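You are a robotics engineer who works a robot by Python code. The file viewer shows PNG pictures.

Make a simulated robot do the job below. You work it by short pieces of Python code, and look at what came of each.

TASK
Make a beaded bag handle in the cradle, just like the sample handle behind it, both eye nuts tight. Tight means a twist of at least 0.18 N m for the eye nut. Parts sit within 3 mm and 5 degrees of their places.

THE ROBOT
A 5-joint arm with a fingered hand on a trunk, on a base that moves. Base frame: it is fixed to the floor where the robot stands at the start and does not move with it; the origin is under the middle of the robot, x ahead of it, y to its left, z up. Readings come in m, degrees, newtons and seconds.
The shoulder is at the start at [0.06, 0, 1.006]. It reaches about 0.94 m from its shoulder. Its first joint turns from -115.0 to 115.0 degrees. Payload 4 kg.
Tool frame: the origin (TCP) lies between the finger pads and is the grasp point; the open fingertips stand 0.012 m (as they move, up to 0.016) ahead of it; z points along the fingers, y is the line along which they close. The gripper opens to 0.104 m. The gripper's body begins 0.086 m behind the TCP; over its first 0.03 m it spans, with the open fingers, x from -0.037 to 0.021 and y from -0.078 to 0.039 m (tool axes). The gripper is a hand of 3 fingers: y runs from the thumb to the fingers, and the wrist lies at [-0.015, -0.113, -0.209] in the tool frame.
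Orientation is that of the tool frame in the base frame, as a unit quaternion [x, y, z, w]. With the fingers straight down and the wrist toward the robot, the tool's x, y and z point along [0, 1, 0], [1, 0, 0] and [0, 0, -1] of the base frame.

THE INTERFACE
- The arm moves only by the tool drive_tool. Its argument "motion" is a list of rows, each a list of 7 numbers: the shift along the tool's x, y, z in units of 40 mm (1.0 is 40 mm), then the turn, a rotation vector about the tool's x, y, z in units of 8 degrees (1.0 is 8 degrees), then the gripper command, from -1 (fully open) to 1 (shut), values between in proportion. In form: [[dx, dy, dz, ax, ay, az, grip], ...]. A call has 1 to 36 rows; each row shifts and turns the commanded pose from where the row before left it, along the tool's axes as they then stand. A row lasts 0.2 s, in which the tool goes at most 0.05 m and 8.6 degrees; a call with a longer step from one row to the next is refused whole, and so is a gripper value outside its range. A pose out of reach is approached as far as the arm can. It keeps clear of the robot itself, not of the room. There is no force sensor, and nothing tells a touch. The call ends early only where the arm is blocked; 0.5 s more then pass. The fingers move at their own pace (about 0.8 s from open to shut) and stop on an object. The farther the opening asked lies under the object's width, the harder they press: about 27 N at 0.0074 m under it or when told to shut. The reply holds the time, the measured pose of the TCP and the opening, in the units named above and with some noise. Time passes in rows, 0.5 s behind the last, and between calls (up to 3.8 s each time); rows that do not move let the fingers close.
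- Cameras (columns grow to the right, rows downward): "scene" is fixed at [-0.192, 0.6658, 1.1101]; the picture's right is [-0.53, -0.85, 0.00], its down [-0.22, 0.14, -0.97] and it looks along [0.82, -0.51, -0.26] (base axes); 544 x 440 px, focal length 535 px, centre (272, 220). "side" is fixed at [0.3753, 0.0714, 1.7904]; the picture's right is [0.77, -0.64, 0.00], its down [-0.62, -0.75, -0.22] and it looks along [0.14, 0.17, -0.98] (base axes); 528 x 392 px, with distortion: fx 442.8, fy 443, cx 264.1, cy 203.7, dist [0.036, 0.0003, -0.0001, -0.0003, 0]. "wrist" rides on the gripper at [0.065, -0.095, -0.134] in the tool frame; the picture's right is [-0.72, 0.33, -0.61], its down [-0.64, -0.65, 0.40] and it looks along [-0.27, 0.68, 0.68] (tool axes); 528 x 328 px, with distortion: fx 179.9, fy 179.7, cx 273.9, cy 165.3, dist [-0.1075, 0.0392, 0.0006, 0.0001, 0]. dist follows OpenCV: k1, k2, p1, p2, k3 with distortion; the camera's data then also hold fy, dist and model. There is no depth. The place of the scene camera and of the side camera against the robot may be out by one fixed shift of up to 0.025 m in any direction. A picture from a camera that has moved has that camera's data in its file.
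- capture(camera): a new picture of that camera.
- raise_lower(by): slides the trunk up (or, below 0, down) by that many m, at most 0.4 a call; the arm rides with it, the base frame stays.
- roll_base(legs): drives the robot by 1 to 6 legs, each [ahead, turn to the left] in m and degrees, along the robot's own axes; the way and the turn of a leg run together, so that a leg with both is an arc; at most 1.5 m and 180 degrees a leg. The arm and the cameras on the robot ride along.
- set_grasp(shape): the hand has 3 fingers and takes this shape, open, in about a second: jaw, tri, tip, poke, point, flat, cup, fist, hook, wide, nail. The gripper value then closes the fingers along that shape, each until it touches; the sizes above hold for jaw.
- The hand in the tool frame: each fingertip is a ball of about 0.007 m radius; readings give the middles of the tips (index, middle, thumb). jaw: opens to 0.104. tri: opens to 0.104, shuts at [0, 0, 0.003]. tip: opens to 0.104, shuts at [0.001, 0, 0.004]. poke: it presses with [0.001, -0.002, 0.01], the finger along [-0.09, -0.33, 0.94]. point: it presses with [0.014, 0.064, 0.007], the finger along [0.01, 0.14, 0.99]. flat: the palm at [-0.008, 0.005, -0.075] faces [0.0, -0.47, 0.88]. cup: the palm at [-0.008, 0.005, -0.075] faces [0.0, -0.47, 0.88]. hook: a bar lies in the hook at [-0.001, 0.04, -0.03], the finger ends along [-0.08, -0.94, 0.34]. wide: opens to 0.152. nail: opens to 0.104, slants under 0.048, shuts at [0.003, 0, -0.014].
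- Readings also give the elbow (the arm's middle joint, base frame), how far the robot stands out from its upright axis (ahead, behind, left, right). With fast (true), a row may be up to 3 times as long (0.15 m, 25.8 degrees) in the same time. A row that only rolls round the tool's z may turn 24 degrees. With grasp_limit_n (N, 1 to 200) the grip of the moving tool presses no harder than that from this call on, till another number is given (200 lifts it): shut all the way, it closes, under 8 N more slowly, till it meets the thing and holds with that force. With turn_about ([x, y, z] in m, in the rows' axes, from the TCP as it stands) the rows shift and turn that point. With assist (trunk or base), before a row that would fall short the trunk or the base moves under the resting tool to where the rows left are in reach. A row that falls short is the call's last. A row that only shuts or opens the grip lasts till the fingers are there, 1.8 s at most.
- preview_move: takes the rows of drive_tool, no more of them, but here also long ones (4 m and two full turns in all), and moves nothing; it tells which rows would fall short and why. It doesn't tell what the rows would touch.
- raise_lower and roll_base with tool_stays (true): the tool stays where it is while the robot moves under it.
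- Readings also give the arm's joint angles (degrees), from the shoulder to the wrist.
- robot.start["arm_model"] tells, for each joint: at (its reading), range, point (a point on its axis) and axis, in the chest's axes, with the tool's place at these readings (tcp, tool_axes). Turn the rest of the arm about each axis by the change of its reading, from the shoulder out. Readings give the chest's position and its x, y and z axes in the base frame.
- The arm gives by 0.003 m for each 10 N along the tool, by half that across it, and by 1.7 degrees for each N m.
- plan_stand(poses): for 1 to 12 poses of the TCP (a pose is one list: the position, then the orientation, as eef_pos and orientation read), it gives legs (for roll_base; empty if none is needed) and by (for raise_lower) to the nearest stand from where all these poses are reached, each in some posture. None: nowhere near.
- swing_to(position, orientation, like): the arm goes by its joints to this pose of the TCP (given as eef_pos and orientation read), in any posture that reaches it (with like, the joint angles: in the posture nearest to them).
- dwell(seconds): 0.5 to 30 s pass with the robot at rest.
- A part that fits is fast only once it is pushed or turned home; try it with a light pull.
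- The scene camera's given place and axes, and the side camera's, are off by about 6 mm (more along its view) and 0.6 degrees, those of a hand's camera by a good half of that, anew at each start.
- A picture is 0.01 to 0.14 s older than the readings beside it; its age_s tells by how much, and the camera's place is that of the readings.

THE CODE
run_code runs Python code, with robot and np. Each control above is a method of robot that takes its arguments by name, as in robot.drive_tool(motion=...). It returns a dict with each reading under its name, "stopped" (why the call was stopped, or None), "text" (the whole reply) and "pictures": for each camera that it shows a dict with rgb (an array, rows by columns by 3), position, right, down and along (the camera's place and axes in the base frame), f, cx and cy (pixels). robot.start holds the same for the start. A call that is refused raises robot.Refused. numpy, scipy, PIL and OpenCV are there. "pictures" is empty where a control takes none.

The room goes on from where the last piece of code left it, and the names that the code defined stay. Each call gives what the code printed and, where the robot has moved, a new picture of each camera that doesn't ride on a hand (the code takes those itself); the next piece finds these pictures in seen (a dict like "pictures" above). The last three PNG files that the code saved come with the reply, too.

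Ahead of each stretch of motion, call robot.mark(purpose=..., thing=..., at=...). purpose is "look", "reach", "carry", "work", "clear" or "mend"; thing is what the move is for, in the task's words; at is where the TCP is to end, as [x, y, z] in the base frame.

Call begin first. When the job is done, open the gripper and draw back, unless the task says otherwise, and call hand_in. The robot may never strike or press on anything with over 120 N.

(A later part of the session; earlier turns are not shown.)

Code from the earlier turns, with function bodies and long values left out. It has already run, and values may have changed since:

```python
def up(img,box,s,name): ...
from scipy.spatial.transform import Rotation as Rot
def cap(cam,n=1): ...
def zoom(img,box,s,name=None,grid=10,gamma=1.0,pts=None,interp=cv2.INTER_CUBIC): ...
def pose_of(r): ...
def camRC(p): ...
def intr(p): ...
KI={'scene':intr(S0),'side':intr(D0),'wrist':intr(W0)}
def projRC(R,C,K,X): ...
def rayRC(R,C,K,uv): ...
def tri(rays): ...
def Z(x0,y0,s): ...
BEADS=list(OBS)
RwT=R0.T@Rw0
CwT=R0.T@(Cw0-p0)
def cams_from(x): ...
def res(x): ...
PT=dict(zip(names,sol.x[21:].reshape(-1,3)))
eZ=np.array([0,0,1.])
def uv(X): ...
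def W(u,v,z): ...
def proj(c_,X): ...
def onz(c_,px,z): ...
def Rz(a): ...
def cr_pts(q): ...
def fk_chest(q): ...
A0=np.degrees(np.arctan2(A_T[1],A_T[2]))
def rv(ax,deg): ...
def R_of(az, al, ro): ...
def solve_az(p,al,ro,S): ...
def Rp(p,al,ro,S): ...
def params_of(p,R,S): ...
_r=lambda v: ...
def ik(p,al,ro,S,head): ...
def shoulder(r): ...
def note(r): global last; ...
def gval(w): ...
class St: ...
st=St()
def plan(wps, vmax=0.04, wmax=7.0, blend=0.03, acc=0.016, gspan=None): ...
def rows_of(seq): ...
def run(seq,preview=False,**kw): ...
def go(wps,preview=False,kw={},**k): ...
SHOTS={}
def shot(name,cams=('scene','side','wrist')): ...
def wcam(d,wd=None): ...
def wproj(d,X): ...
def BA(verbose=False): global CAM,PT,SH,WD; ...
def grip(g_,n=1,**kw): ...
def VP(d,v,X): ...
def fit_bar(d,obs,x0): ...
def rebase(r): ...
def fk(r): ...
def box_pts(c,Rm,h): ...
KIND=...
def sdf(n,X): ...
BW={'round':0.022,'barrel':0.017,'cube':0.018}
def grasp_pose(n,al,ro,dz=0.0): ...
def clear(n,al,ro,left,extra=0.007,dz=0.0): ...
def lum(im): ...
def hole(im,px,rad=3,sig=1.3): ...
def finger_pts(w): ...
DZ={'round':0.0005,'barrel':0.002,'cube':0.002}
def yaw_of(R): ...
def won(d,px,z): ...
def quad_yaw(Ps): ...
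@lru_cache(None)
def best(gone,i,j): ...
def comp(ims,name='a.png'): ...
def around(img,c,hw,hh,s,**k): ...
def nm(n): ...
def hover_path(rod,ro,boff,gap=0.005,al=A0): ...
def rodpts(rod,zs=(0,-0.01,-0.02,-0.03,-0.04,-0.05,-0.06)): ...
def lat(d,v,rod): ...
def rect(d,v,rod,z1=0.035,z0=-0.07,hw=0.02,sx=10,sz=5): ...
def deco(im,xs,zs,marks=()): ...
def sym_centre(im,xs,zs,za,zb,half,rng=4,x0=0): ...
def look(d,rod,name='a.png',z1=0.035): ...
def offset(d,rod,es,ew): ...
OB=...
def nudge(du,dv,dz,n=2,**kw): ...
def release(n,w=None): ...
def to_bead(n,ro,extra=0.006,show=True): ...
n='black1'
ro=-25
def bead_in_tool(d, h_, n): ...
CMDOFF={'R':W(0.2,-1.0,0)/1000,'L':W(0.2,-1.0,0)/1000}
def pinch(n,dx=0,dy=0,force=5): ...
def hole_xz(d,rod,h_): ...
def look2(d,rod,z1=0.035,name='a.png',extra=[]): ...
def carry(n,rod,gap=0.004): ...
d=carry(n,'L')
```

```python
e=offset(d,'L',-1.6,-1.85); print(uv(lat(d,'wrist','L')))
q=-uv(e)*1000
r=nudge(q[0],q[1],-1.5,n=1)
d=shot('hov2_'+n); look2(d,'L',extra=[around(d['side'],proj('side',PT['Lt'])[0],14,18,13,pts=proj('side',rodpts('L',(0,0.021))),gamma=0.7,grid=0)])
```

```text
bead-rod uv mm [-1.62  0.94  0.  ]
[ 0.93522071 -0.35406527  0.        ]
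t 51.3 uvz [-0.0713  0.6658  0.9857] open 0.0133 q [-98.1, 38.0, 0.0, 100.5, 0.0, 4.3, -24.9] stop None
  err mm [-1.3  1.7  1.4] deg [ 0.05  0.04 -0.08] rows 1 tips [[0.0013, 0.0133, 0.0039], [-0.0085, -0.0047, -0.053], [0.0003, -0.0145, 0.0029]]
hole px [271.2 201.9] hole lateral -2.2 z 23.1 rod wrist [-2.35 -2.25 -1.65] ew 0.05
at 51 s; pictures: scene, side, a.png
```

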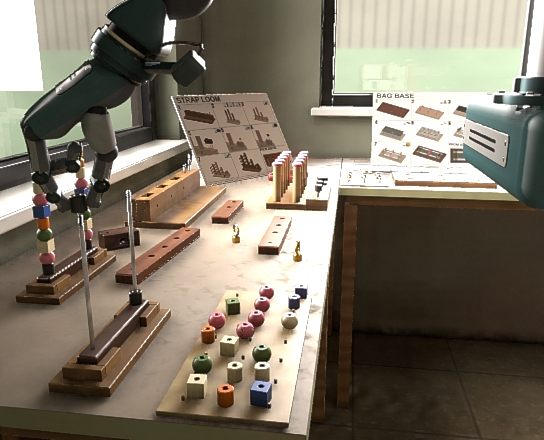

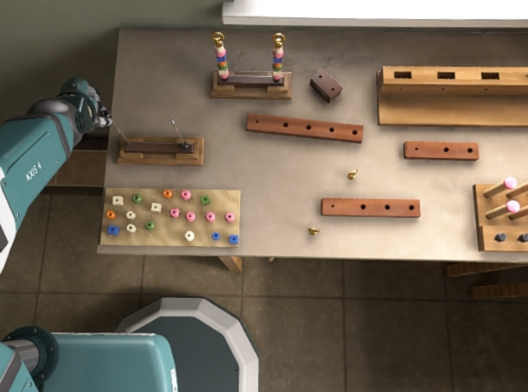

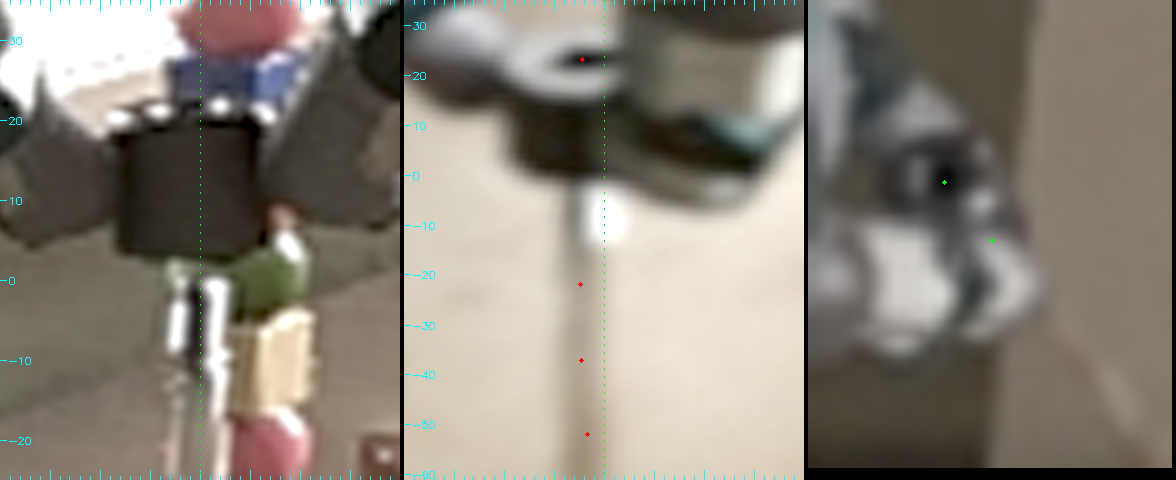

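```python
def thread(n,rod,du,dv,zs=(-0.5,-2.5,-5,-8),z1=0.03):
    p=st.p.copy(); c_=W(du,dv,0)/1000
    r=run([(p+c_+[0,0,z/1000],st.al,st.ro,1.0) for z in zs])
    d=shot('in_'+n); look2(d,rod,z1=z1); return d
d=thread(n,'L',0.7,-0.5)
```

```text
t 52.4 uvz [-0.0711  0.6649  0.977 ] open 0.0133 q [-98.0, 38.8, 0.0, 100.9, 0.0, 3.1, -25.0] stop None
  err mm [-1.9  1.3  0.7] deg [ 0.05  0.04 -0.02] rows 4 tips [[0.0013, 0.0133, 0.0039], [-0.0085, -0.0047, -0.053], [-0.001, -0.0152, 0.0027]]
hole px [272.2 202.8] hole lateral 2.52 z 14.8 rod wrist [0.95 0.95 0.65] ew 1.57
at 52 s; pictures: scene, side, a.png
```

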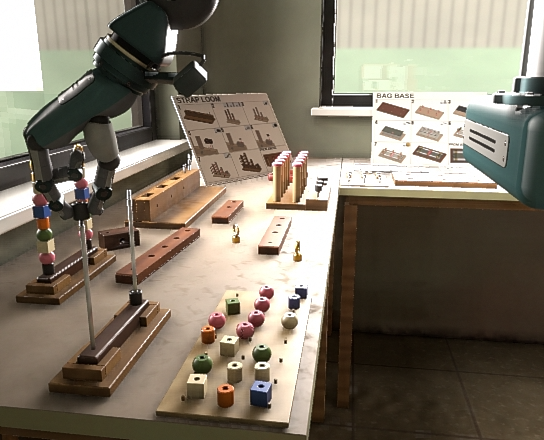

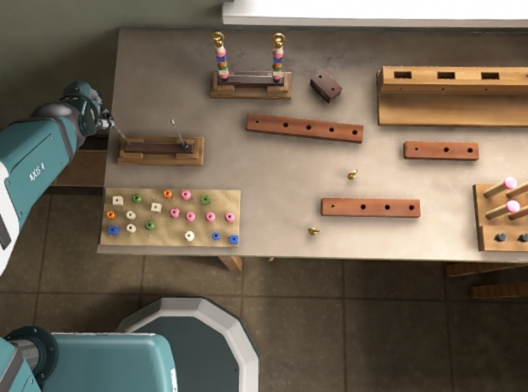

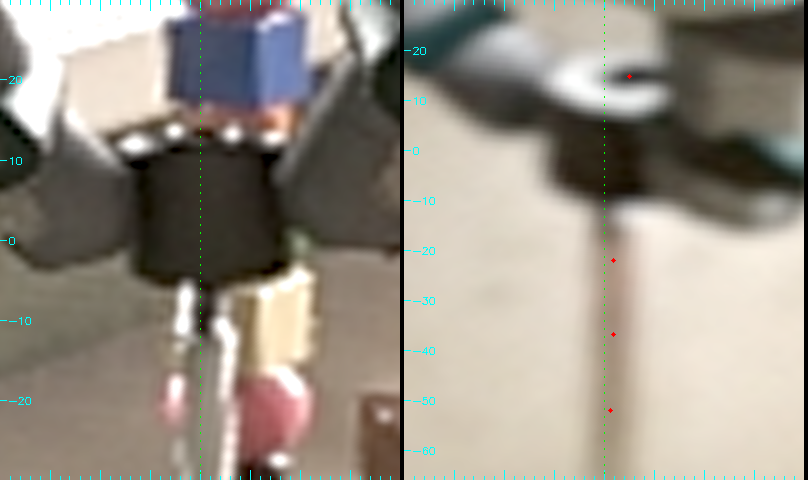

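```python
def finish(n,zs=(-5,-12,-17)):
    p=st.p.copy(); r=run([(p+[0,0,z/1000],st.al,st.ro,1.0) for z in zs]); shot('thru_'+n); release(n)
def rodcheck(d):
    out=[]
    for rod in 'LR':
        A_=rect(d,'scene',rod,z1=0.01,z0=-0.05,hw=0.01,sx=10,sz=7); out.append(deco(*A_))
    return out
def to_bead(n,ro,extra=0.006):
    p,R=grasp_pose(n,A0,ro,DZ[KIND[n]]); g_=gval(BW[KIND[n]]+extra); q=uv(st.p); t=uv(p)
    robot.mark(purpose='reach',thing=nm(n),at=p.tolist())
    wps=[(W(q[0],q[1],1.0),st.al,st.ro,st.g,0.012),(W(0.7*q[0]+0.3*t[0],0.59,1.0),A0,0.7*st.ro+0.3*ro,g_,0.04),(p+[0,0,0.05],A0,ro,g_,0.025),(p,A0,ro,g_)]
    r=go(wps,vmax=0.04,acc=0.009)
    d=shot('pre_'+n); q=wproj(d,PT[n])[0]; h_=hole(d['wrist'],q,rad=4,sig=1.6)
    st.b=bead_in_tool(d,h_,n); print('hole',np.round(h_,1),'bead in tool',np.round(st.b*1000,1))
    comp([around(d['wrist'],q,28,30,7,pts=[q,(*h_,(255,0,0))],gamma=0.7),around(d['scene'],proj('scene',PT[n])[0],24,26,8,pts=proj('scene',PT[n]),gamma=0.7,grid=0),zoom(d['scene'],(65,180,150,365),420/185,gamma=0.8,grid=0)]+rodcheck(d))
    return d
finish(n)
n='pinkA'; d=to_bead(n,0)
```

```text
t 53.5 uvz [-0.0703  0.6647  0.9591] open 0.0133 q [-98.0, 40.9, 0.0, 100.9, 0.0, 1.1, -25.0] stop None
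  err mm [-1.   1.1 -0.2] deg [ 0.05  0.04 -0.02] rows 3 tips [[0.0013, 0.0133, 0.0039], [-0.0085, -0.0047, -0.053], [-0.0005, -0.0143, 0.0033]]
t 54.8 uvz [-0.0701  0.6646  0.959 ] open 0.0239 q [-98.0, 40.9, 0.0, 100.9, 0.0, 1.0, -25.0] stop None
  err mm [-0.8  1.  -0.3] tips [[0.0004, 0.019, 0.0043], [-0.0089, -0.0046, -0.048], [-0.0012, -0.0191, 0.0032]]
t 58.0 uvz [0.059  0.5579 0.7971] open 0.0277 q [-83.1, 55.8, 0.0, 116.3, 0.0, -29.1, 0.0] stop None
  err mm [-0.5  0.4 -0.4] deg [0. 0. 0.] rows 14 tips [[-0.0002, 0.0208, 0.0039], [-0.0093, -0.0038, -0.0471], [-0.0002, -0.0219, 0.0032]]
hole [269.6 201.6] bead in tool [-0.7  0.3  4.5]
at 58 s; pictures: scene, side, a.png
```

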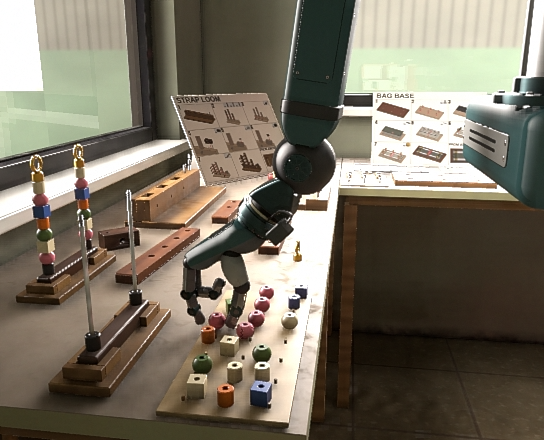

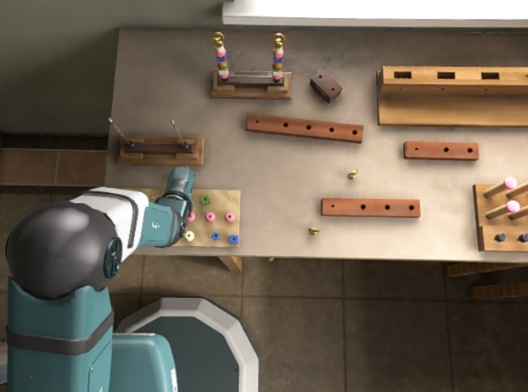

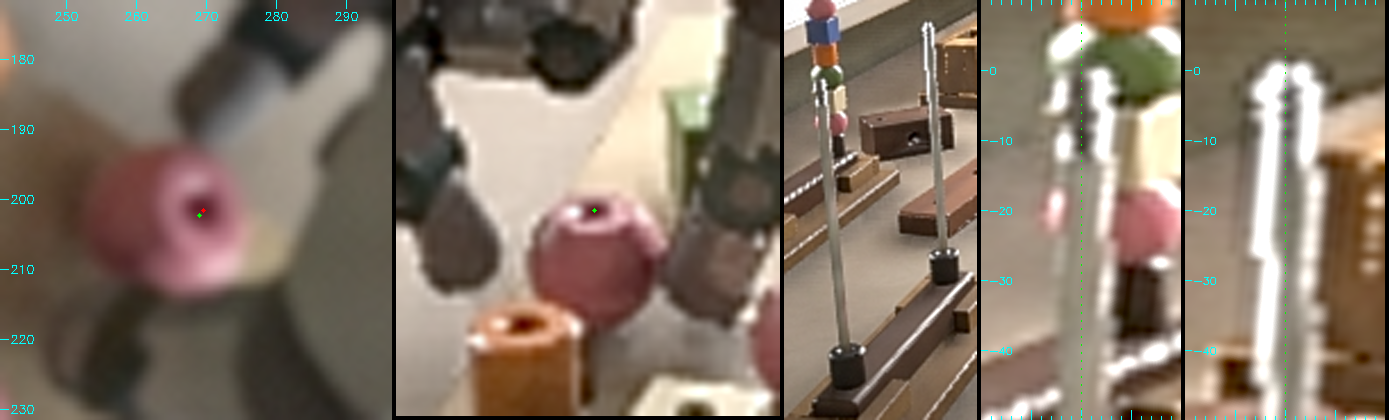

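```python
CMDOFF['L']=W(1.2,-1.6,0)/1000
d=pinch(n,dx=-0.9)
d=carry(n,'L')
```

```text
t 59.1 uvz [0.0599 0.5583 0.7975] open 0.0203 q [-83.0, 55.8, 0.0, 116.4, 0.0, -29.2, -0.1] stop None
  err mm [-0.4  0.9  0. ] deg [-0.14  0.08 -0.05] rows 2 tips [[-0.0001, 0.0141, 0.0031], [-0.0091, -0.0041, -0.0496], [0.0004, -0.019, 0.003]]
hole [269.4 200.3] bead in tool [ 0.1 -1.3  4.5]
t 62.1 uvz [-0.0701  0.6672  0.9872] open 0.0181 q [-96.3, 38.0, 0.0, 101.1, 0.0, 3.9, 0.1] stop None
  err mm [-2.4  0.8  2.8] deg [ 0.    0.   -0.07] rows 12 tips [[0.0011, 0.0145, 0.0048], [-0.0092, -0.0026, -0.057], [0.0007, -0.0174, 0.0033]]
hole px [268.9 199.9] hole lateral 0.84 z 19.6 rod wrist [1.45 0.95 1.15] ew -0.31
at 62 s; pictures: scene, side, a.png
```

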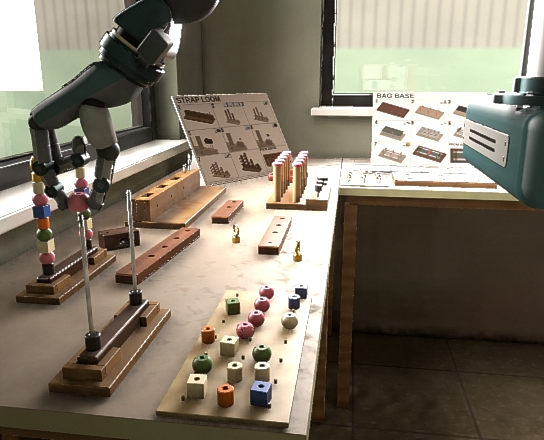

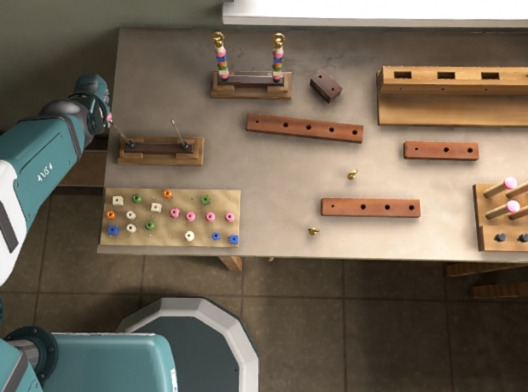

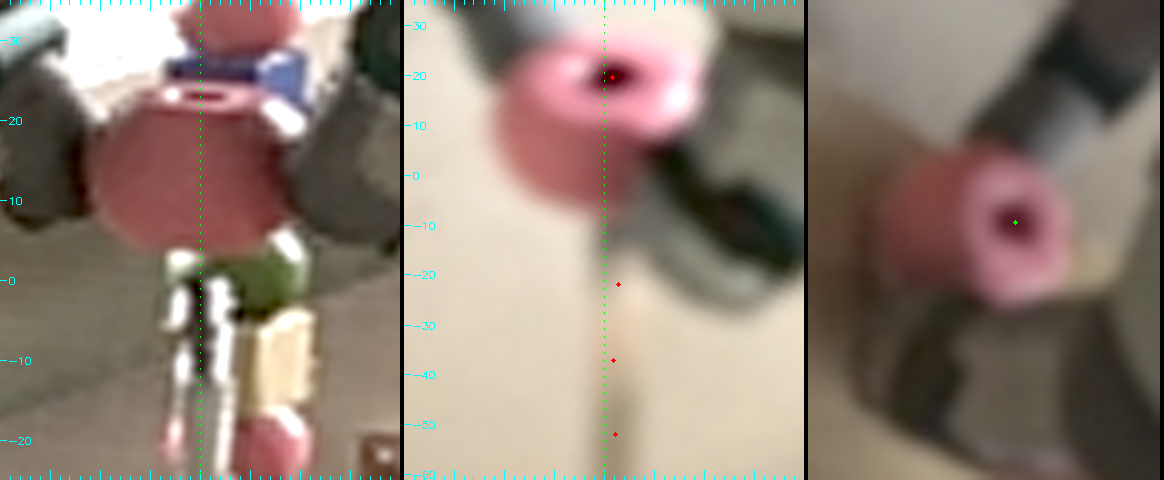

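```python
for k,s in SHOTS.items():
    if 'cmd' not in s or k.startswith('bar'): continue
    p,R=pose_of(s['r']); Rw,Cw=s['wcam']; R2=Rw@RwT.T; p2=Cw-R2@CwT
    print(k.ljust(12),'r-cmd',np.round(uv(p-s['cmd'][0])*1000,1),'cam-cmd',np.round(uv(p2-s['cmd'][0])*1000,1),np.round(uv(np.degrees(Rot.from_matrix(R2@s['cmd'][1].T).as_rotvec())),2),'fk-cmd',np.round(uv(fk(s['r'])[0]-s['cmd'][0])*1000,1))
pts=[*wproj(d,[PT[k] for k in('Lt','Lb','Rb','Rt')]),*wproj(d,[PT[k] for k in BEADS])]
zoom(d['wrist'],(120,170,340,328),5,'a.png',gamma=0.9,pts=pts,grid=20)
```

```text
tip0         r-cmd [-0.  -0.9  0.5] cam-cmd [ 0.3 -0.2  0.6] [ 0.11 -0.13 -0.04] fk-cmd [ 0.7 -0.7  1.2]
pre_black2   r-cmd [ 0.7 -0.2  0.7] cam-cmd [0.9 0.  0.3] [-0.1  -0.18 -0.02] fk-cmd [ 0.2 -1.4  0.6]
grip_black2  r-cmd [ 0.7 -0.3  1. ] cam-cmd [ 0.7 -0.1  0.5] [-0.1  -0.18 -0.02] fk-cmd [ 0.3 -0.8  1.5]
hov_black2   r-cmd [-1.4  0.7 -0.3] cam-cmd [-1.1  0.7 -1.7] [ 0.18 -0.1   0.1 ] fk-cmd [-0.4 -0.4 -0.1]
hov2_black2  r-cmd [-0.2  0.6 -0.3] cam-cmd [-0.2  0.4 -0.4] [ 0.21 -0.2   0.15] fk-cmd [-0.2  0.5  0.7]
hov3_black2  r-cmd [-0.5  1.6 -0.9] cam-cmd [ 0.   1.1 -0.8] [ 0.25 -0.18  0.03] fk-cmd [-0.2 -0.3  0.1]
in_black2    r-cmd [-0.2  0.1  0.7] cam-cmd [-0.6  0.8  0. ] [ 0.28 -0.13  0.04] fk-cmd [0.  0.4 1.8]
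thru_black2  r-cmd [-0.5  0.2  0.8] cam-cmd [-0.4  0.4 -0.4] [ 0.28 -0.13  0.1 ] fk-cmd [0.  0.6 1.9]
pre_black1   r-cmd [-1.1 -0.   0.6] cam-cmd [-3.7  1.2 -0. ] [ 0.06  0.08 -0.03] fk-cmd [-0.5  0.2  1.1]
grip_black1  r-cmd [-1.6  0.7  1.2] cam-cmd [-1.   0.2  0.9] [-0.03  0.09 -0.13] fk-cmd [-0.6  0.4  1.6]
hov_black1   r-cmd [-0.6  1.3  1.2] cam-cmd [-0.9  1.1  0.7] [-0.07  0.11 -0.18] fk-cmd [0.5 1.1 1.5]
hov2_black1  r-cmd [-1.3  1.7  1.4] cam-cmd [-2.4  2.3  2. ] [ 0.16  0.15 -0.03] fk-cmd [-1.   1.9  2.5]
in_black1    r-cmd [-1.9  1.3  0.7] cam-cmd [0.4 1.3 0.7] [ 0.2  -0.01 -0.01] fk-cmd [-0.4  1.   1.6]
thru_black1  r-cmd [-1.   1.1 -0.2] cam-cmd [-1.8  0.8  0.5] [ 0.23 -0.04  0.04] fk-cmd [-0.4 -0.   0.2]
pre_pinkA    r-cmd [-0.5  0.4 -0.4] cam-cmd [-0.1  2.2  0. ] [ 0.09  0.07 -0.07] fk-cmd [0.5 1.1 1. ]
grip_pinkA   r-cmd [-0.4  0.9  0. ] cam-cmd [-0.1  0.4 -0.2] [ 0.05  0.   -0.02] fk-cmd [0.4 0.3 0.7]
hov_pinkA    r-cmd [-2.4  0.8  2.8] cam-cmd [-0.4 -1.1 -0. ] [ 0.06  0.09 -0.14] fk-cmd [-0.3 -0.6  1.2]
at 62 s; pictures: a.png
```

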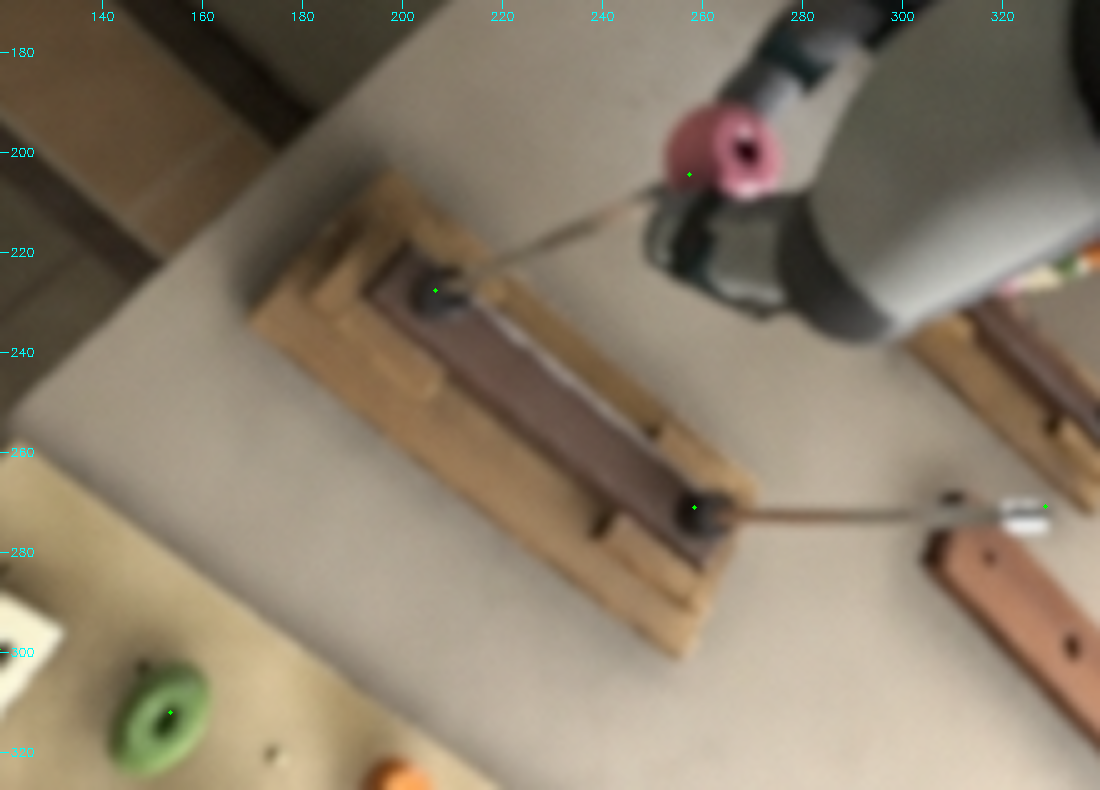

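```python
def use_cmd(d):
    p,R=d['cmd']; p=p+W(0,0.0003,0.0004)
    d['r']=dict(d['r']); d['r']['eef_pos']=p.tolist(); d['r']['orientation']=Rot.from_matrix(R).as_quat().tolist()
    d['wcam_read']=d.get('wcam_read',d['wcam']); d['wcam']=(R@RwT,p+R@CwT)
for k,s in SHOTS.items():
    if 'cmd' in s and not k.startswith('bar'): use_cmd(s)
_shot=shot
def shot(name,cams=('scene','side','wrist')):
    d=_shot(name,cams); use_cmd(d); return d
a_=Z(120,170,5)
OB+=[('black2','pre_black2',np.array([269.0,199.2]),0.4),('black1','pre_black1',np.array([270.1,203.3]),0.4),('pinkA','pre_pinkA',np.array([269.6,201.6]),0.4),
     ('Rt','hov_pinkA',np.array(a_(1046,516)),0.5),('green1','hov_pinkA',hole(d['wrist'],a_(166,722),sig=1.8),0.5)]
BA()
for k in ('Lt','Rt'): print(k,np.round(uv(PT[k]),4))
for k in SH[1]:
    print(k,np.round(uv(SH[1][k][0]-pose_of(SHOTS[k]['r'])[0])*1000,2),np.round(uv(np.degrees(Rot.from_matrix(SH[1][k][1]@pose_of(SHOTS[k]['r'])[1].T).as_rotvec())),2))
for k,rod in (('hov_black2','R'),('hov2_black2','R'),('hov3_black2','R'),('in_black2','R'),('hov_black1','L'),('hov2_black1','L'),('in_black1','L'),('hov_pinkA','L')):
    s=SHOTS[k]; h_=hole(s['wrist'],(270,200.5),rad=4,sig=1.6); B_=rect(s,'wrist',rod,z1=0.0,z0=-0.07)
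    print(k,np.round(hole_xz(s,rod,h_),2),np.round([sym_centre(*B_,a,a-15,2.6,rng=3) for a in(-15,-30,-45)],2))
look2(d,'L')
```

```text
cost 35.7 [ 0.0132  0.0055 -0.0007 -0.0006 -0.0006  0.0002 -0.0067  0.0093 -0.0005
  0.0005 -0.0005  0.0023  0.0025  0.0009  0.0009  0.0016 -0.0009  0.0006
  0.0021  0.0049  0.0025]
Lt [-0.0679  0.6674  0.9672]
Rt [0.0555 0.6668 0.9673]
bar_base [-0.04  0.23 -0.  ] [0.02 0.02 0.05]
bar_hi [-0.21  0.01 -0.14] [ 0.02  0.03 -0.01]
bar_lo [ 0.34 -0.06  0.08] [ 0.   -0.   -0.02]
hov_black2 [-0.24 -0.12 -0.11] [0.02 0.01 0.02]
hov_pinkA [-0.42  0.13  0.01] [ 0.    0.06 -0.03]
pre_black1 [-0.32  0.07 -0.11] [-0. -0. -0.]
pre_black2 [ 0.31 -0.53 -0.09] [ 0.  0. -0.]
pre_pinkA [-0.15  0.38  0.16] [-0. -0. -0.]
start [0.89 0.17 0.14] [ 0.06 -0.09 -0.06]
tip0 [-0.02 -0.26  0.06] [-0.04 -0.02  0.02]
hov_black2 [-0.96 23.93] [-0.05 -0.35  0.05]
hov2_black2 [ 1.24 22.36] [-0.25 -0.35 -0.15]
hov3_black2 [ 0.62 20.81] [-0.05 -0.35 -0.25]
in_black2 [ 0.85 11.87] [-0.55 -0.15 -0.25]
hov_black1 [-1.88 21.44] [-0.85 -0.35 -0.85]
hov2_black1 [-0.03 19.67] [ 0.05  0.25 -0.05]
in_black1 [ 1.73 12.63] [0.15 0.25 0.05]
hov_pinkA [-2.000e-02  2.041e+01] [0.95 0.05 0.25]
hole px [268.9 199.9] hole lateral -0.02 z 20.4 rod wrist [0.95 0.05 0.25] ew -0.27
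at 62 s; pictures: a.png
```

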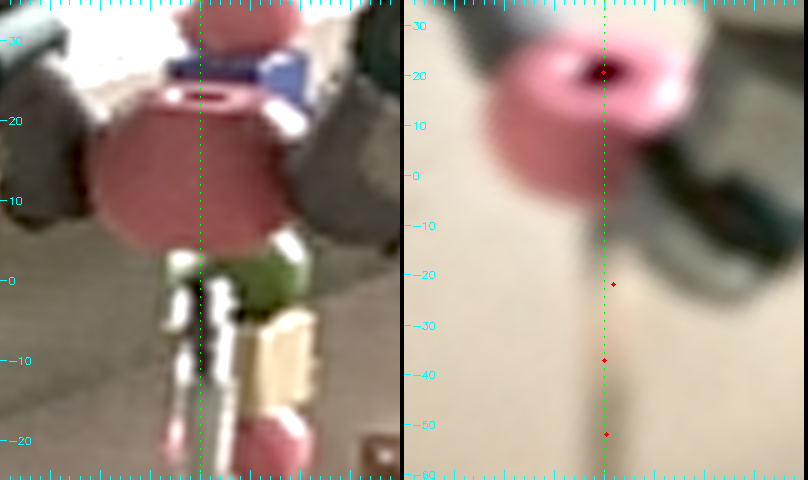

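```python
d=thread(n,'L',1.5,-0.3,zs=(-1.5,-3,-5,-7.5,-11))
```

```text
t 63.4 uvz [-0.0672  0.6659  0.9732] open 0.0176 q [-96.2, 39.3, 0.0, 101.3, 0.0, 2.4, -0.1] stop None
  err mm [-1.  -0.2 -0.2] deg [ 0.05 -0.11  0.06] rows 5 tips [[0.0011, 0.0145, 0.0048], [-0.0092, -0.0026, -0.057], [0.0007, -0.0174, 0.0033]]
hole px [268.9 199.9] hole lateral 1.45 z 9.9 rod wrist [ 0.95 -0.55 -0.85] ew 2.0
at 63 s; pictures: scene, side, a.png
```

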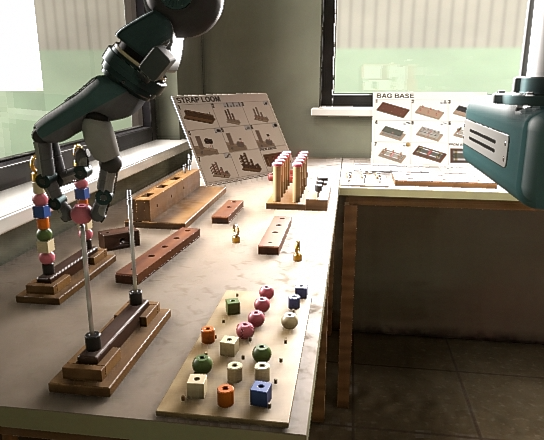

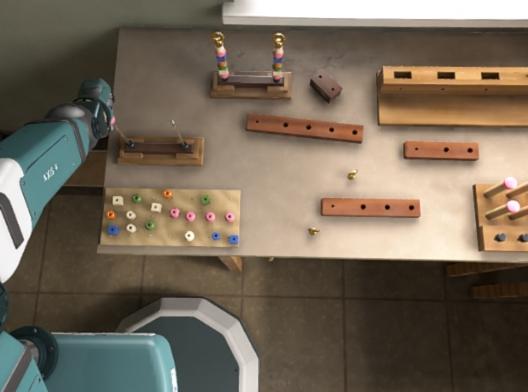

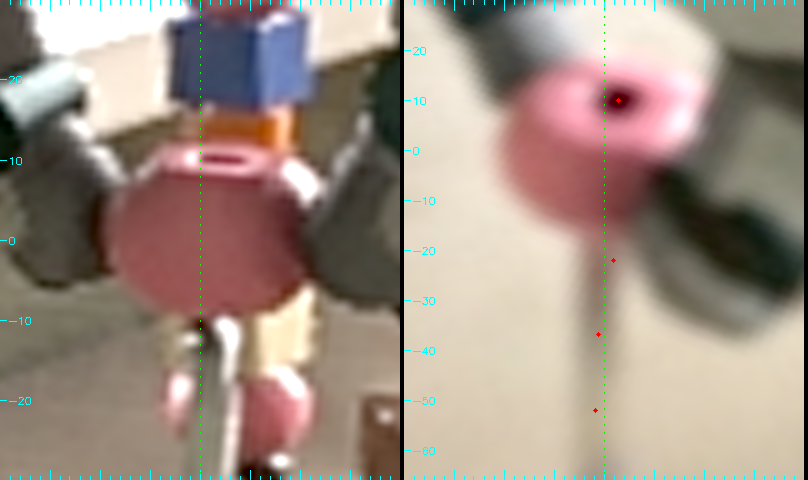

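```python
def plan(wps,vmax=0.04,wmax=7.0,blend=0.03,acc=0.016):
    k=vmax/wmax
    Q=[np.r_[st.p,st.al*k,st.ro*k]]+[np.r_[w[0],w[1]*k,w[2]*k] for w in wps]
    G=[st.g]+[w[3] for w in wps]
    pts=[Q[0]];gs=[G[0]]
    for i in range(1,len(Q)):
        if i<len(Q)-1:
            bl=wps[i-1][4] if len(wps[i-1])>4 else blend
            d0=np.linalg.norm(Q[i]-Q[i-1]);d1=np.linalg.norm(Q[i+1]-Q[i])
            f0=min(bl/max(d0,1e-9),0.5);f1=min(bl/max(d1,1e-9),0.5)
            A=Q[i]+(Q[i-1]-Q[i])*f0;B=Q[i]+(Q[i+1]-Q[i])*f1
            for s in np.linspace(0,1,9):
                pts.append((1-s)**2*A+2*s*(1-s)*Q[i]+s*s*B);gs.append(G[i])
        else: pts.append(Q[i]);gs.append(G[i])
    pts=np.array(pts); s=np.r_[0,np.cumsum(np.linalg.norm(np.diff(pts,axis=0),axis=1)+1e-12)]
    Ltot=s[-1]; tail=[0.12,0.5]+[1.2+i for i in range(200)]
    for n in range(1,200):
        steps=np.array([min(vmax,acc*(i+0.7),acc*tail[n-1-i]) for i in range(n)])
        if steps.sum()>=Ltot: break
    ss=np.cumsum(steps)*Ltot/steps.sum(); out=[]
    for x in ss:
        q=np.array([np.interp(x,s,pts[:,j]) for j in range(5)])
        out.append((q[:3],q[3]/k,q[4]/k,float(np.interp(x,s,gs))))
    return out
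def finish(n,du=0,dv=0,zs=(-5,-11,-15)):
    p=st.p+W(du,dv,0)/1000; r=run([(p+[0,0,z/1000],st.al,st.ro,1.0) for z in zs]); shot('thru_'+n); release(n)
def bead_in_tool(d,h_,n):
    p,R=pose_of(d['r']); X=won(d,h_,PT[n][2]); return R.T@(X-[0,0,0.009]-p)
print(np.round(bead_in_tool(SHOTS['grip_pinkA'],(269.4,200.3),'pinkA')*1000,1),np.round(bead_in_tool(SHOTS['hov_pinkA'],(268.9,199.9),'pinkA')*0,1))
finish(n,-0.5,0.8)
n='pinkB'; d=to_bead(n,5,extra=0.005)
```

```text
[ 0.5 -0.6  4.2] [-0.  0.  0.]
t 64.4 uvz [-0.0679  0.6673  0.9591] open 0.019 q [-96.2, 41.4, 0.0, 100.5, 0.0, 1.1, 0.0] stop None
  err mm [-1.2  0.4  0.7] deg [ 0.05 -0.11  0.03] rows 3 tips [[0.0011, 0.0145, 0.0048], [-0.0092, -0.0026, -0.057], [-0.0003, -0.0177, 0.0023]]
t 65.7 uvz [-0.0678  0.6673  0.9594] open 0.0314 q [-96.2, 41.4, 0.0, 100.5, 0.0, 1.1, -0.1] stop None
  err mm [-1.1  0.4  1. ] tips [[0.0001, 0.0219, 0.0035], [-0.0096, -0.0036, -0.0498], [-0.0002, -0.0225, 0.004]]
t 69.0 uvz [0.0743 0.5073 0.7987] open 0.027 q [-80.2, 54.4, 0.0, 125.3, 0.0, -36.8, 4.8] stop None
  err mm [0.5 0.1 1.1] deg [-0.1  -0.12  0.15] rows 15 tips [[0.0002, 0.0207, 0.0044], [-0.009, -0.0043, -0.0471], [-0.0007, -0.0203, 0.0022]]
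hole [269.1 200.1] bead in tool [ 0.4 -0.5  4.4]
at 69 s; pictures: scene, side, a.png
```

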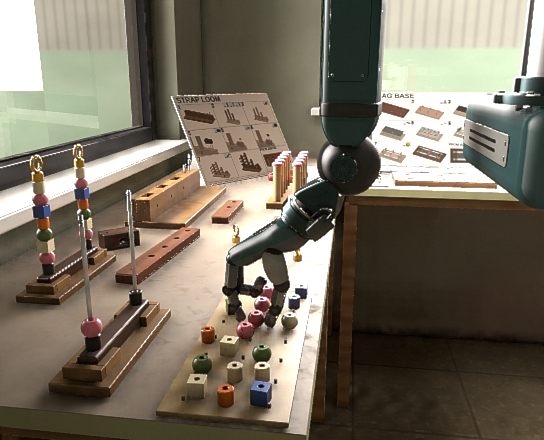

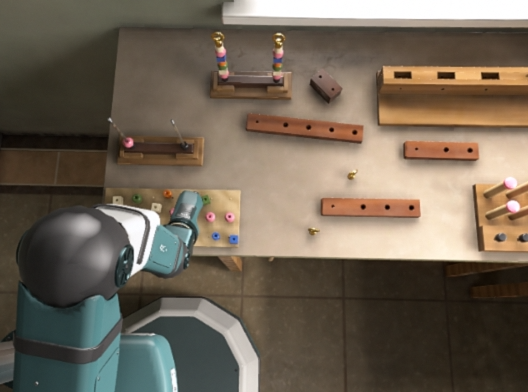

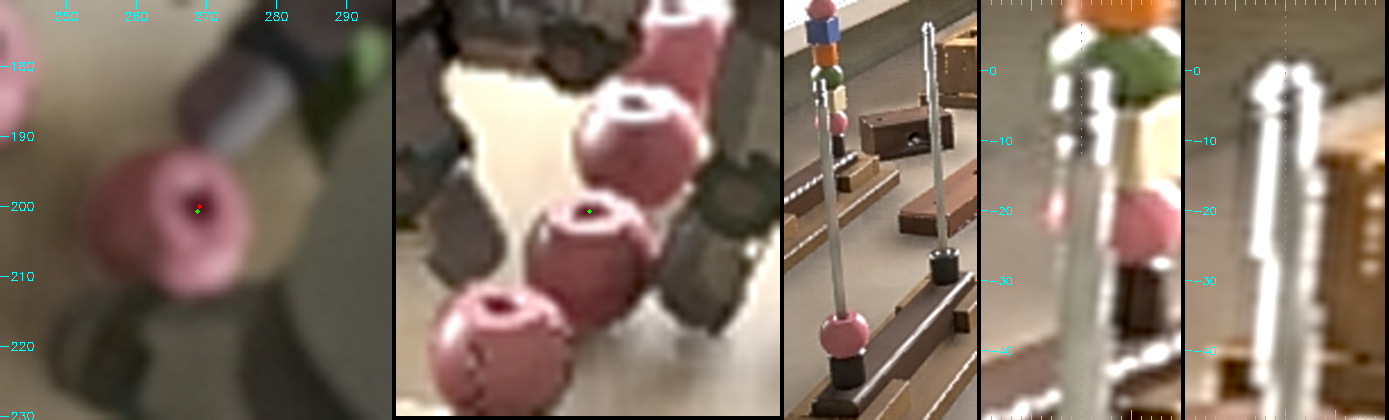

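```python
print(np.round(bead_in_tool(SHOTS['grip_black2'],(269.0,199.2),'black2')*1000,1))
CMDOFF['L']=W(0.6,-1.0,0)/1000; CMDOFF['R']=W(0,-1.0,0)/1000
d=pinch(n)
d=carry(n,'R')
```

```text
[0.6 1.2 5.8]
t 69.8 uvz [0.0742 0.5071 0.7988] open 0.0192 q [-80.2, 54.4, 0.0, 125.4, 0.0, -36.8, 4.8] stop None
  err mm [ 0.5 -0.1  1.2] deg [-0.1  -0.12  0.15] rows 1 tips [[0.0, 0.0162, 0.0044], [-0.009, -0.004, -0.0478], [0.0006, -0.0172, 0.0035]]
hole [269.8 198.7] bead in tool [0.2 1.3 4.4]
t 72.8 uvz [0.0533 0.6646 0.9851] open 0.019 q [-84.5, 37.1, 0.0, 102.8, 0.0, 2.9, 5.3] stop None
  err mm [-2.5  0.1  0.5] deg [ 0.13  0.26 -0.15] rows 13 tips [[0.0005, 0.0162, 0.0043], [-0.0079, -0.0035, -0.0571], [0.0002, -0.0162, 0.0025]]
hole px [270.2 197.8] hole lateral -0.1 z 22.9 rod wrist [1.25 1.65 1.25] ew -1.35
at 73 s; pictures: scene, side, a.png
```

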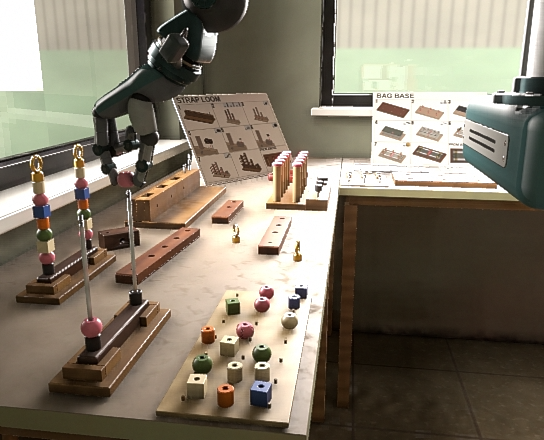

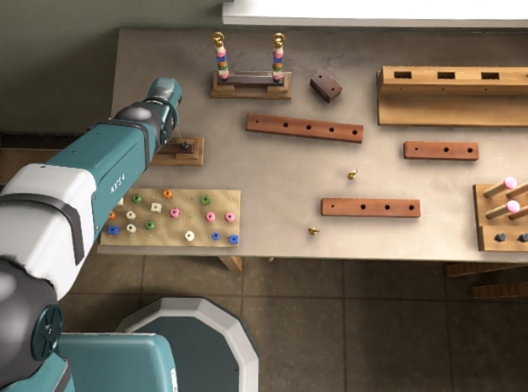

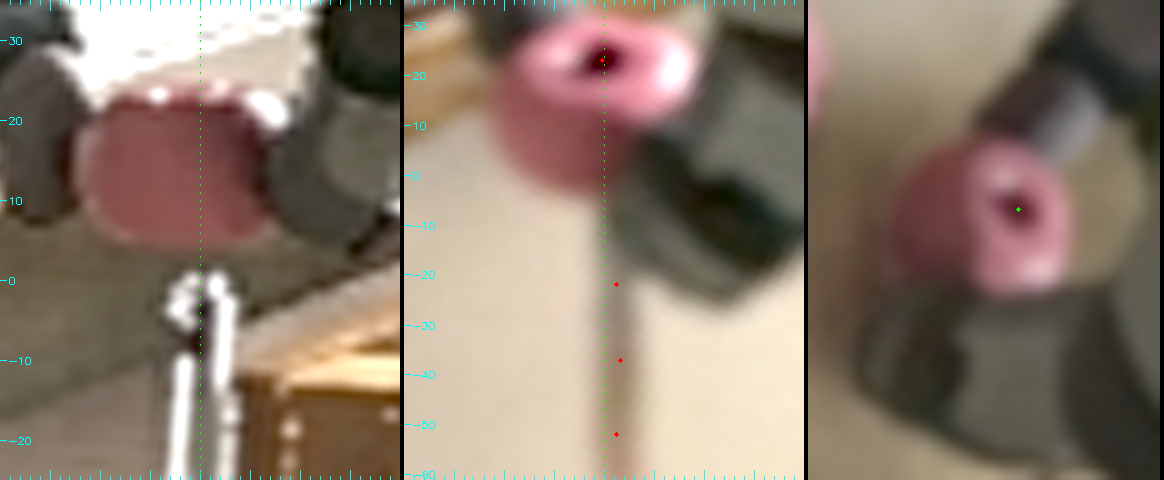

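```python
r=nudge(2.2,-0.4,-1.5,n=2)
d=shot('hov2_'+n); look2(d,'R'); print(np.round(uv(fk(r)[0]-st.p)*1000,1),np.round(uv(fk(SHOTS['hov_'+n]['r'])[0]-SHOTS['hov_'+n]['cmd'][0])*1000,1))
```

```text
t 73.7 uvz [0.0569 0.6655 0.984 ] open 0.0182 q [-84.2, 37.4, 0.0, 102.8, 0.0, 2.7, 5.1] stop None
  err mm [-1.   1.4  0.9] deg [ 0.04  0.12 -0.09] rows 2 tips [[0.0005, 0.0162, 0.0043], [-0.0079, -0.0035, -0.0571], [0.0014, -0.0166, 0.0026]]
hole px [269.4 197.4] hole lateral 1.19 z 22.0 rod wrist [1.05 0.65 1.15] ew 0.14
[-0.5  0.6  1. ] [-1.5  0.9  2.3]
at 74 s; pictures: scene, side, a.png
```

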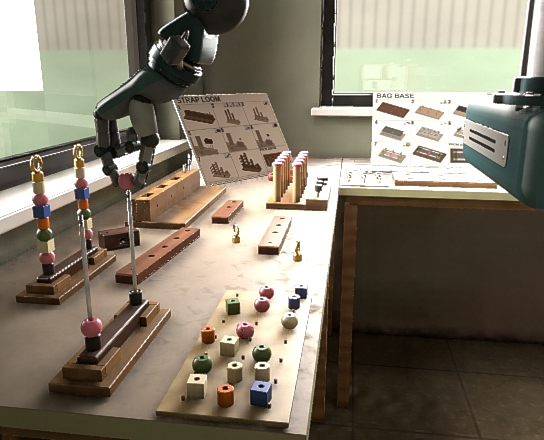

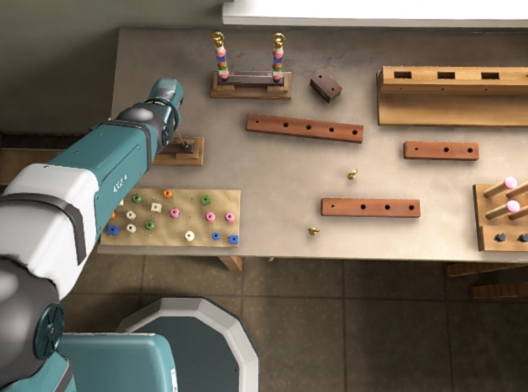

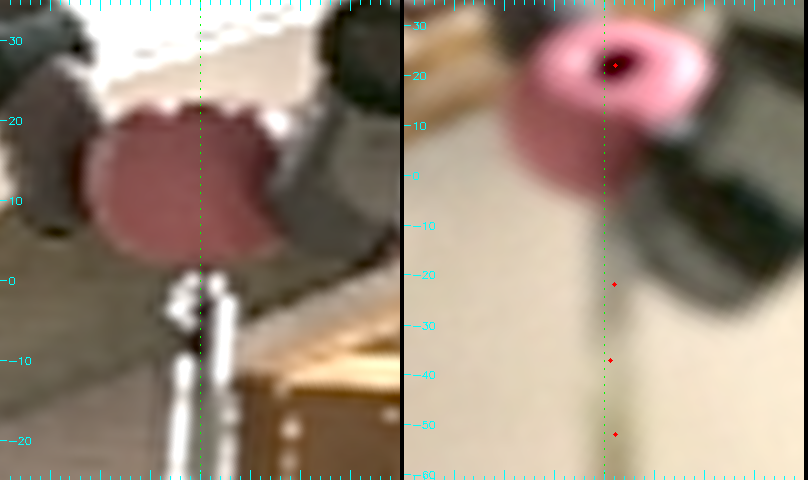

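```python
d=thread(n,'R',0.4,-0.4,zs=(-1,-3,-6,-9.5))
```

```text
t 74.9 uvz [0.0583 0.664  0.975 ] open 0.0182 q [-84.1, 38.4, 0.0, 103.0, 0.0, 1.5, 5.1] stop None
  err mm [0.  0.3 1.4] deg [ 0.04  0.12 -0.05] rows 4 tips [[0.0005, 0.0162, 0.0043], [-0.0079, -0.0035, -0.0571], [0.0014, -0.0166, 0.0026]]
hole px [269.4 197.4] hole lateral 1.75 z 12.4 rod wrist [0.95 0.25 0.45] ew 1.3
at 75 s; pictures: scene, side, a.png
```

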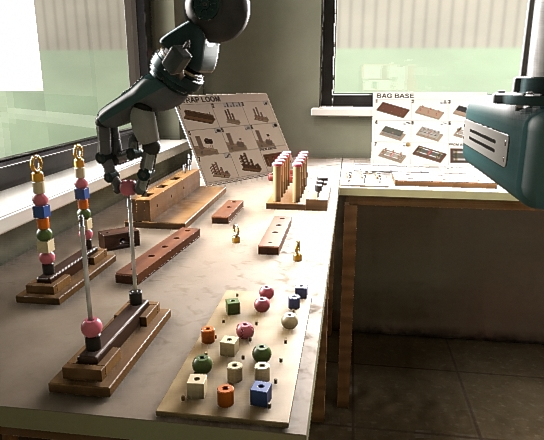

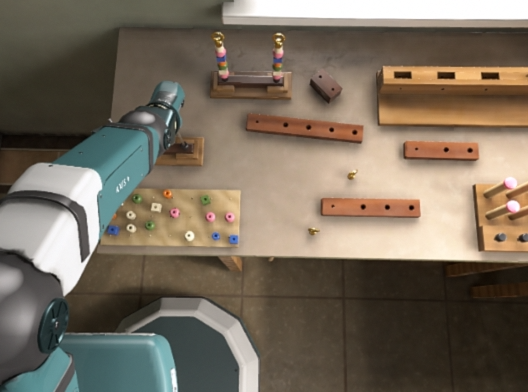

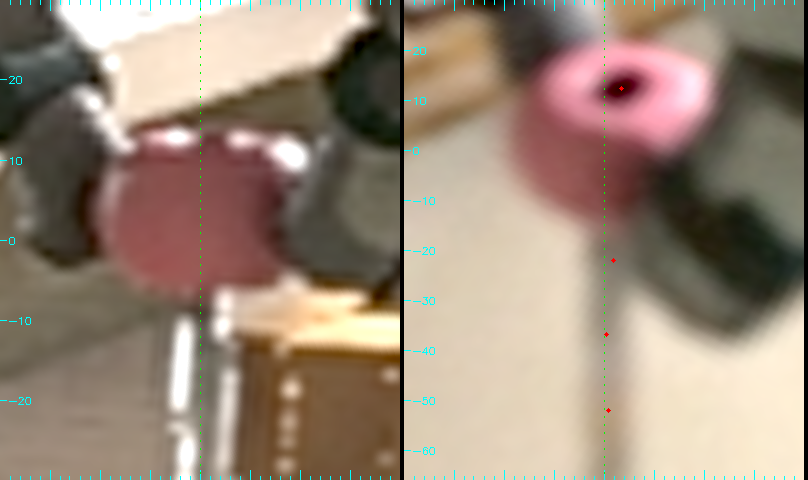

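```python
CMDOFF['R']=W(1.5,-1.3,0)/1000
finish(n,-0.4,0.4)
n='ccube2'; d=to_bead(n,7,extra=0.006)
```

```text
t 75.8 uvz [0.058  0.6646 0.9579] open 0.0191 q [-84.1, 40.5, 0.0, 102.6, 0.0, -0.2, 5.0] stop None
  err mm [ 0.1  0.5 -0.7] deg [ 0.07  0.01 -0.2 ] rows 3 tips [[0.0009, 0.0155, 0.0038], [-0.0079, -0.0035, -0.0571], [0.0, -0.015, 0.0023]]
t 77.1 uvz [0.0582 0.6645 0.9578] open 0.0309 q [-84.1, 40.5, 0.0, 102.6, 0.0, -0.2, 5.0] stop None
  err mm [ 0.3  0.4 -0.8] tips [[-0.0002, 0.0218, 0.0044], [-0.0084, -0.0041, -0.0483], [0.0001, -0.0246, 0.0027]]
t 80.4 uvz [-0.0053  0.5258  0.798 ] open 0.0234 q [-90.1, 54.6, 0.0, 122.7, 0.0, -34.3, 6.9] stop None
  err mm [ 0.  -0.5 -1.1] deg [-0.06 -0.08 -0.04] rows 14 tips [[0.0005, 0.0189, 0.0042], [-0.0083, -0.0038, -0.0466], [0.0004, -0.02, 0.0031]]
hole [268.1 200.8] bead in tool [ 0.1 -0.8  5.9]
at 80 s; pictures: scene, side, a.png
```

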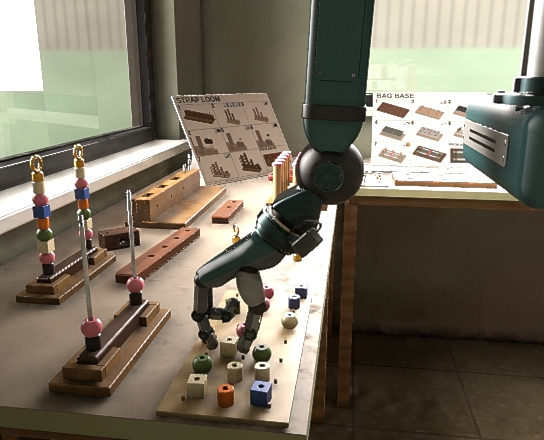

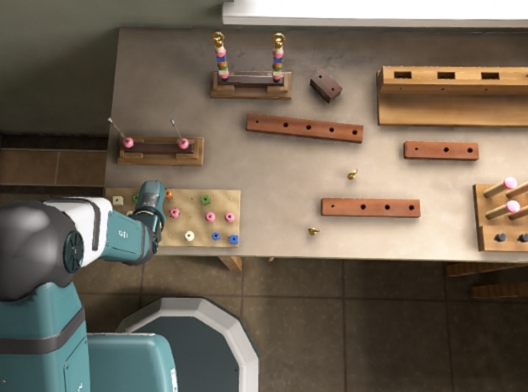

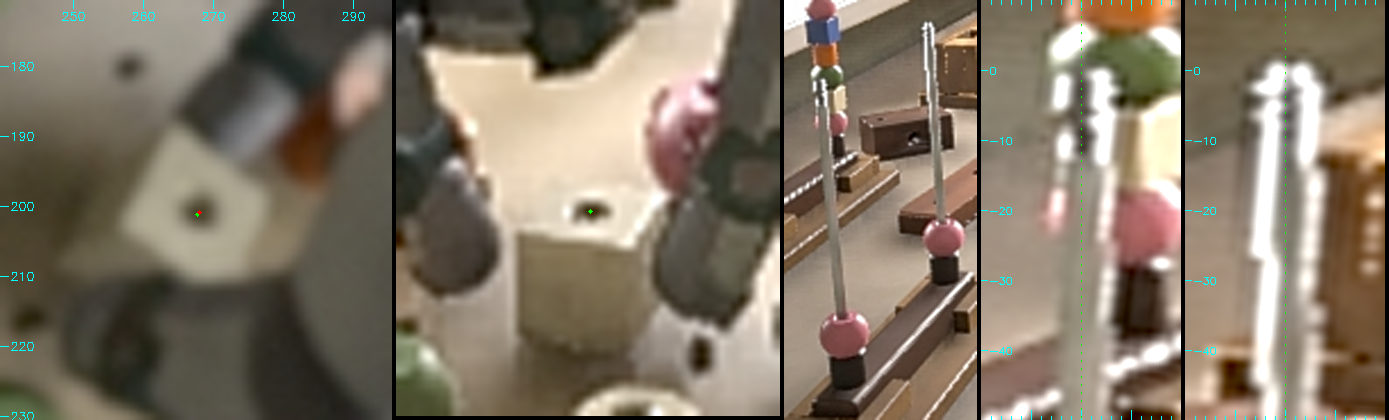

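```python
d=pinch(n,force=4)
d=carry(n,'R')
```

```text
t 81.5 uvz [-0.0055  0.527   0.7989] open 0.0118 q [-90.1, 54.6, 0.0, 122.8, 0.0, -34.3, 7.0] stop None
  err mm [-0.2  0.6 -0.2] deg [-0.06 -0.08 -0.04] rows 1 tips [[0.001, 0.013, 0.0036], [-0.0091, -0.0039, -0.0509], [0.0, -0.0161, 0.0035]]
hole [269.1 199.6] bead in tool [-0.3  1.   5.8]
t 84.4 uvz [0.0561 0.6644 0.9862] open 0.0137 q [-84.1, 36.9, 0.0, 103.1, 0.0, 2.7, 7.1] stop None
  err mm [-0.8 -0.1  0.1] deg [ 0.19 -0.04 -0.13] rows 13 tips [[0.001, 0.013, 0.0036], [-0.0101, -0.0029, -0.0554], [0.0, -0.0161, 0.0035]]
hole px [269.2 199.2] hole lateral 1.54 z 23.1 rod wrist [0.35 0.05 0.45] ew 1.19
at 84 s; pictures: scene, side, a.png
```

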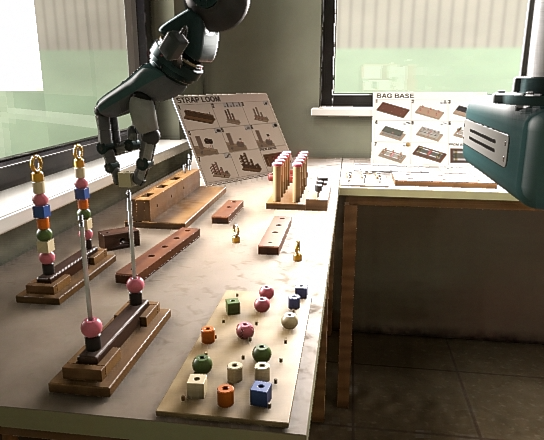

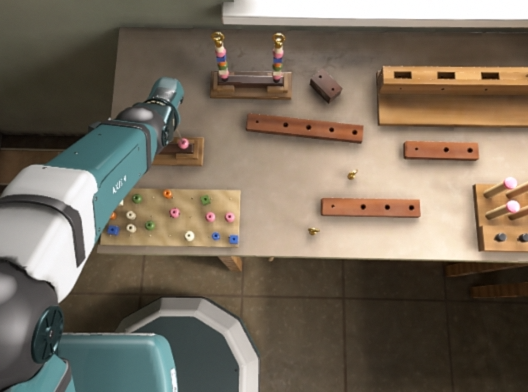

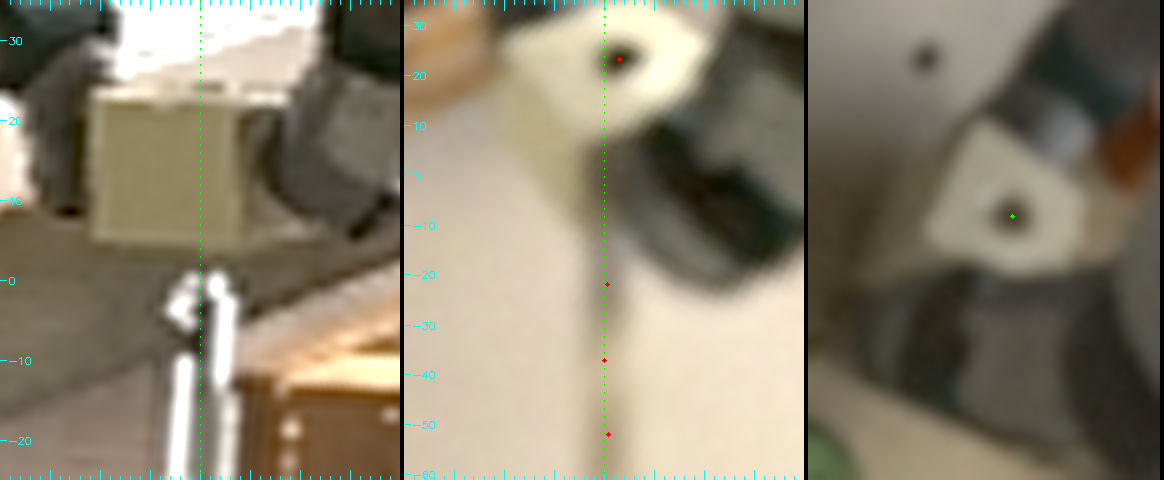

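```python
d=thread(n,'R',-0.2,0.6,zs=(-2,-4,-7,-11))
```

```text
t 85.5 uvz [0.0559 0.6648 0.9763] open 0.0137 q [-84.1, 38.2, 0.0, 103.1, 0.0, 1.4, 7.1] stop None
  err mm [-0.8 -0.3  1.2] deg [ 0.3  -0.01 -0.16] rows 4 tips [[0.001, 0.013, 0.0036], [-0.0101, -0.0029, -0.0554], [0.0, -0.0161, 0.0035]]
hole px [269.2 199.1] hole lateral 0.9 z 12.6 rod wrist [-0.85 -0.45 -0.65] ew 1.55
at 86 s; pictures: scene, side, a.png
```

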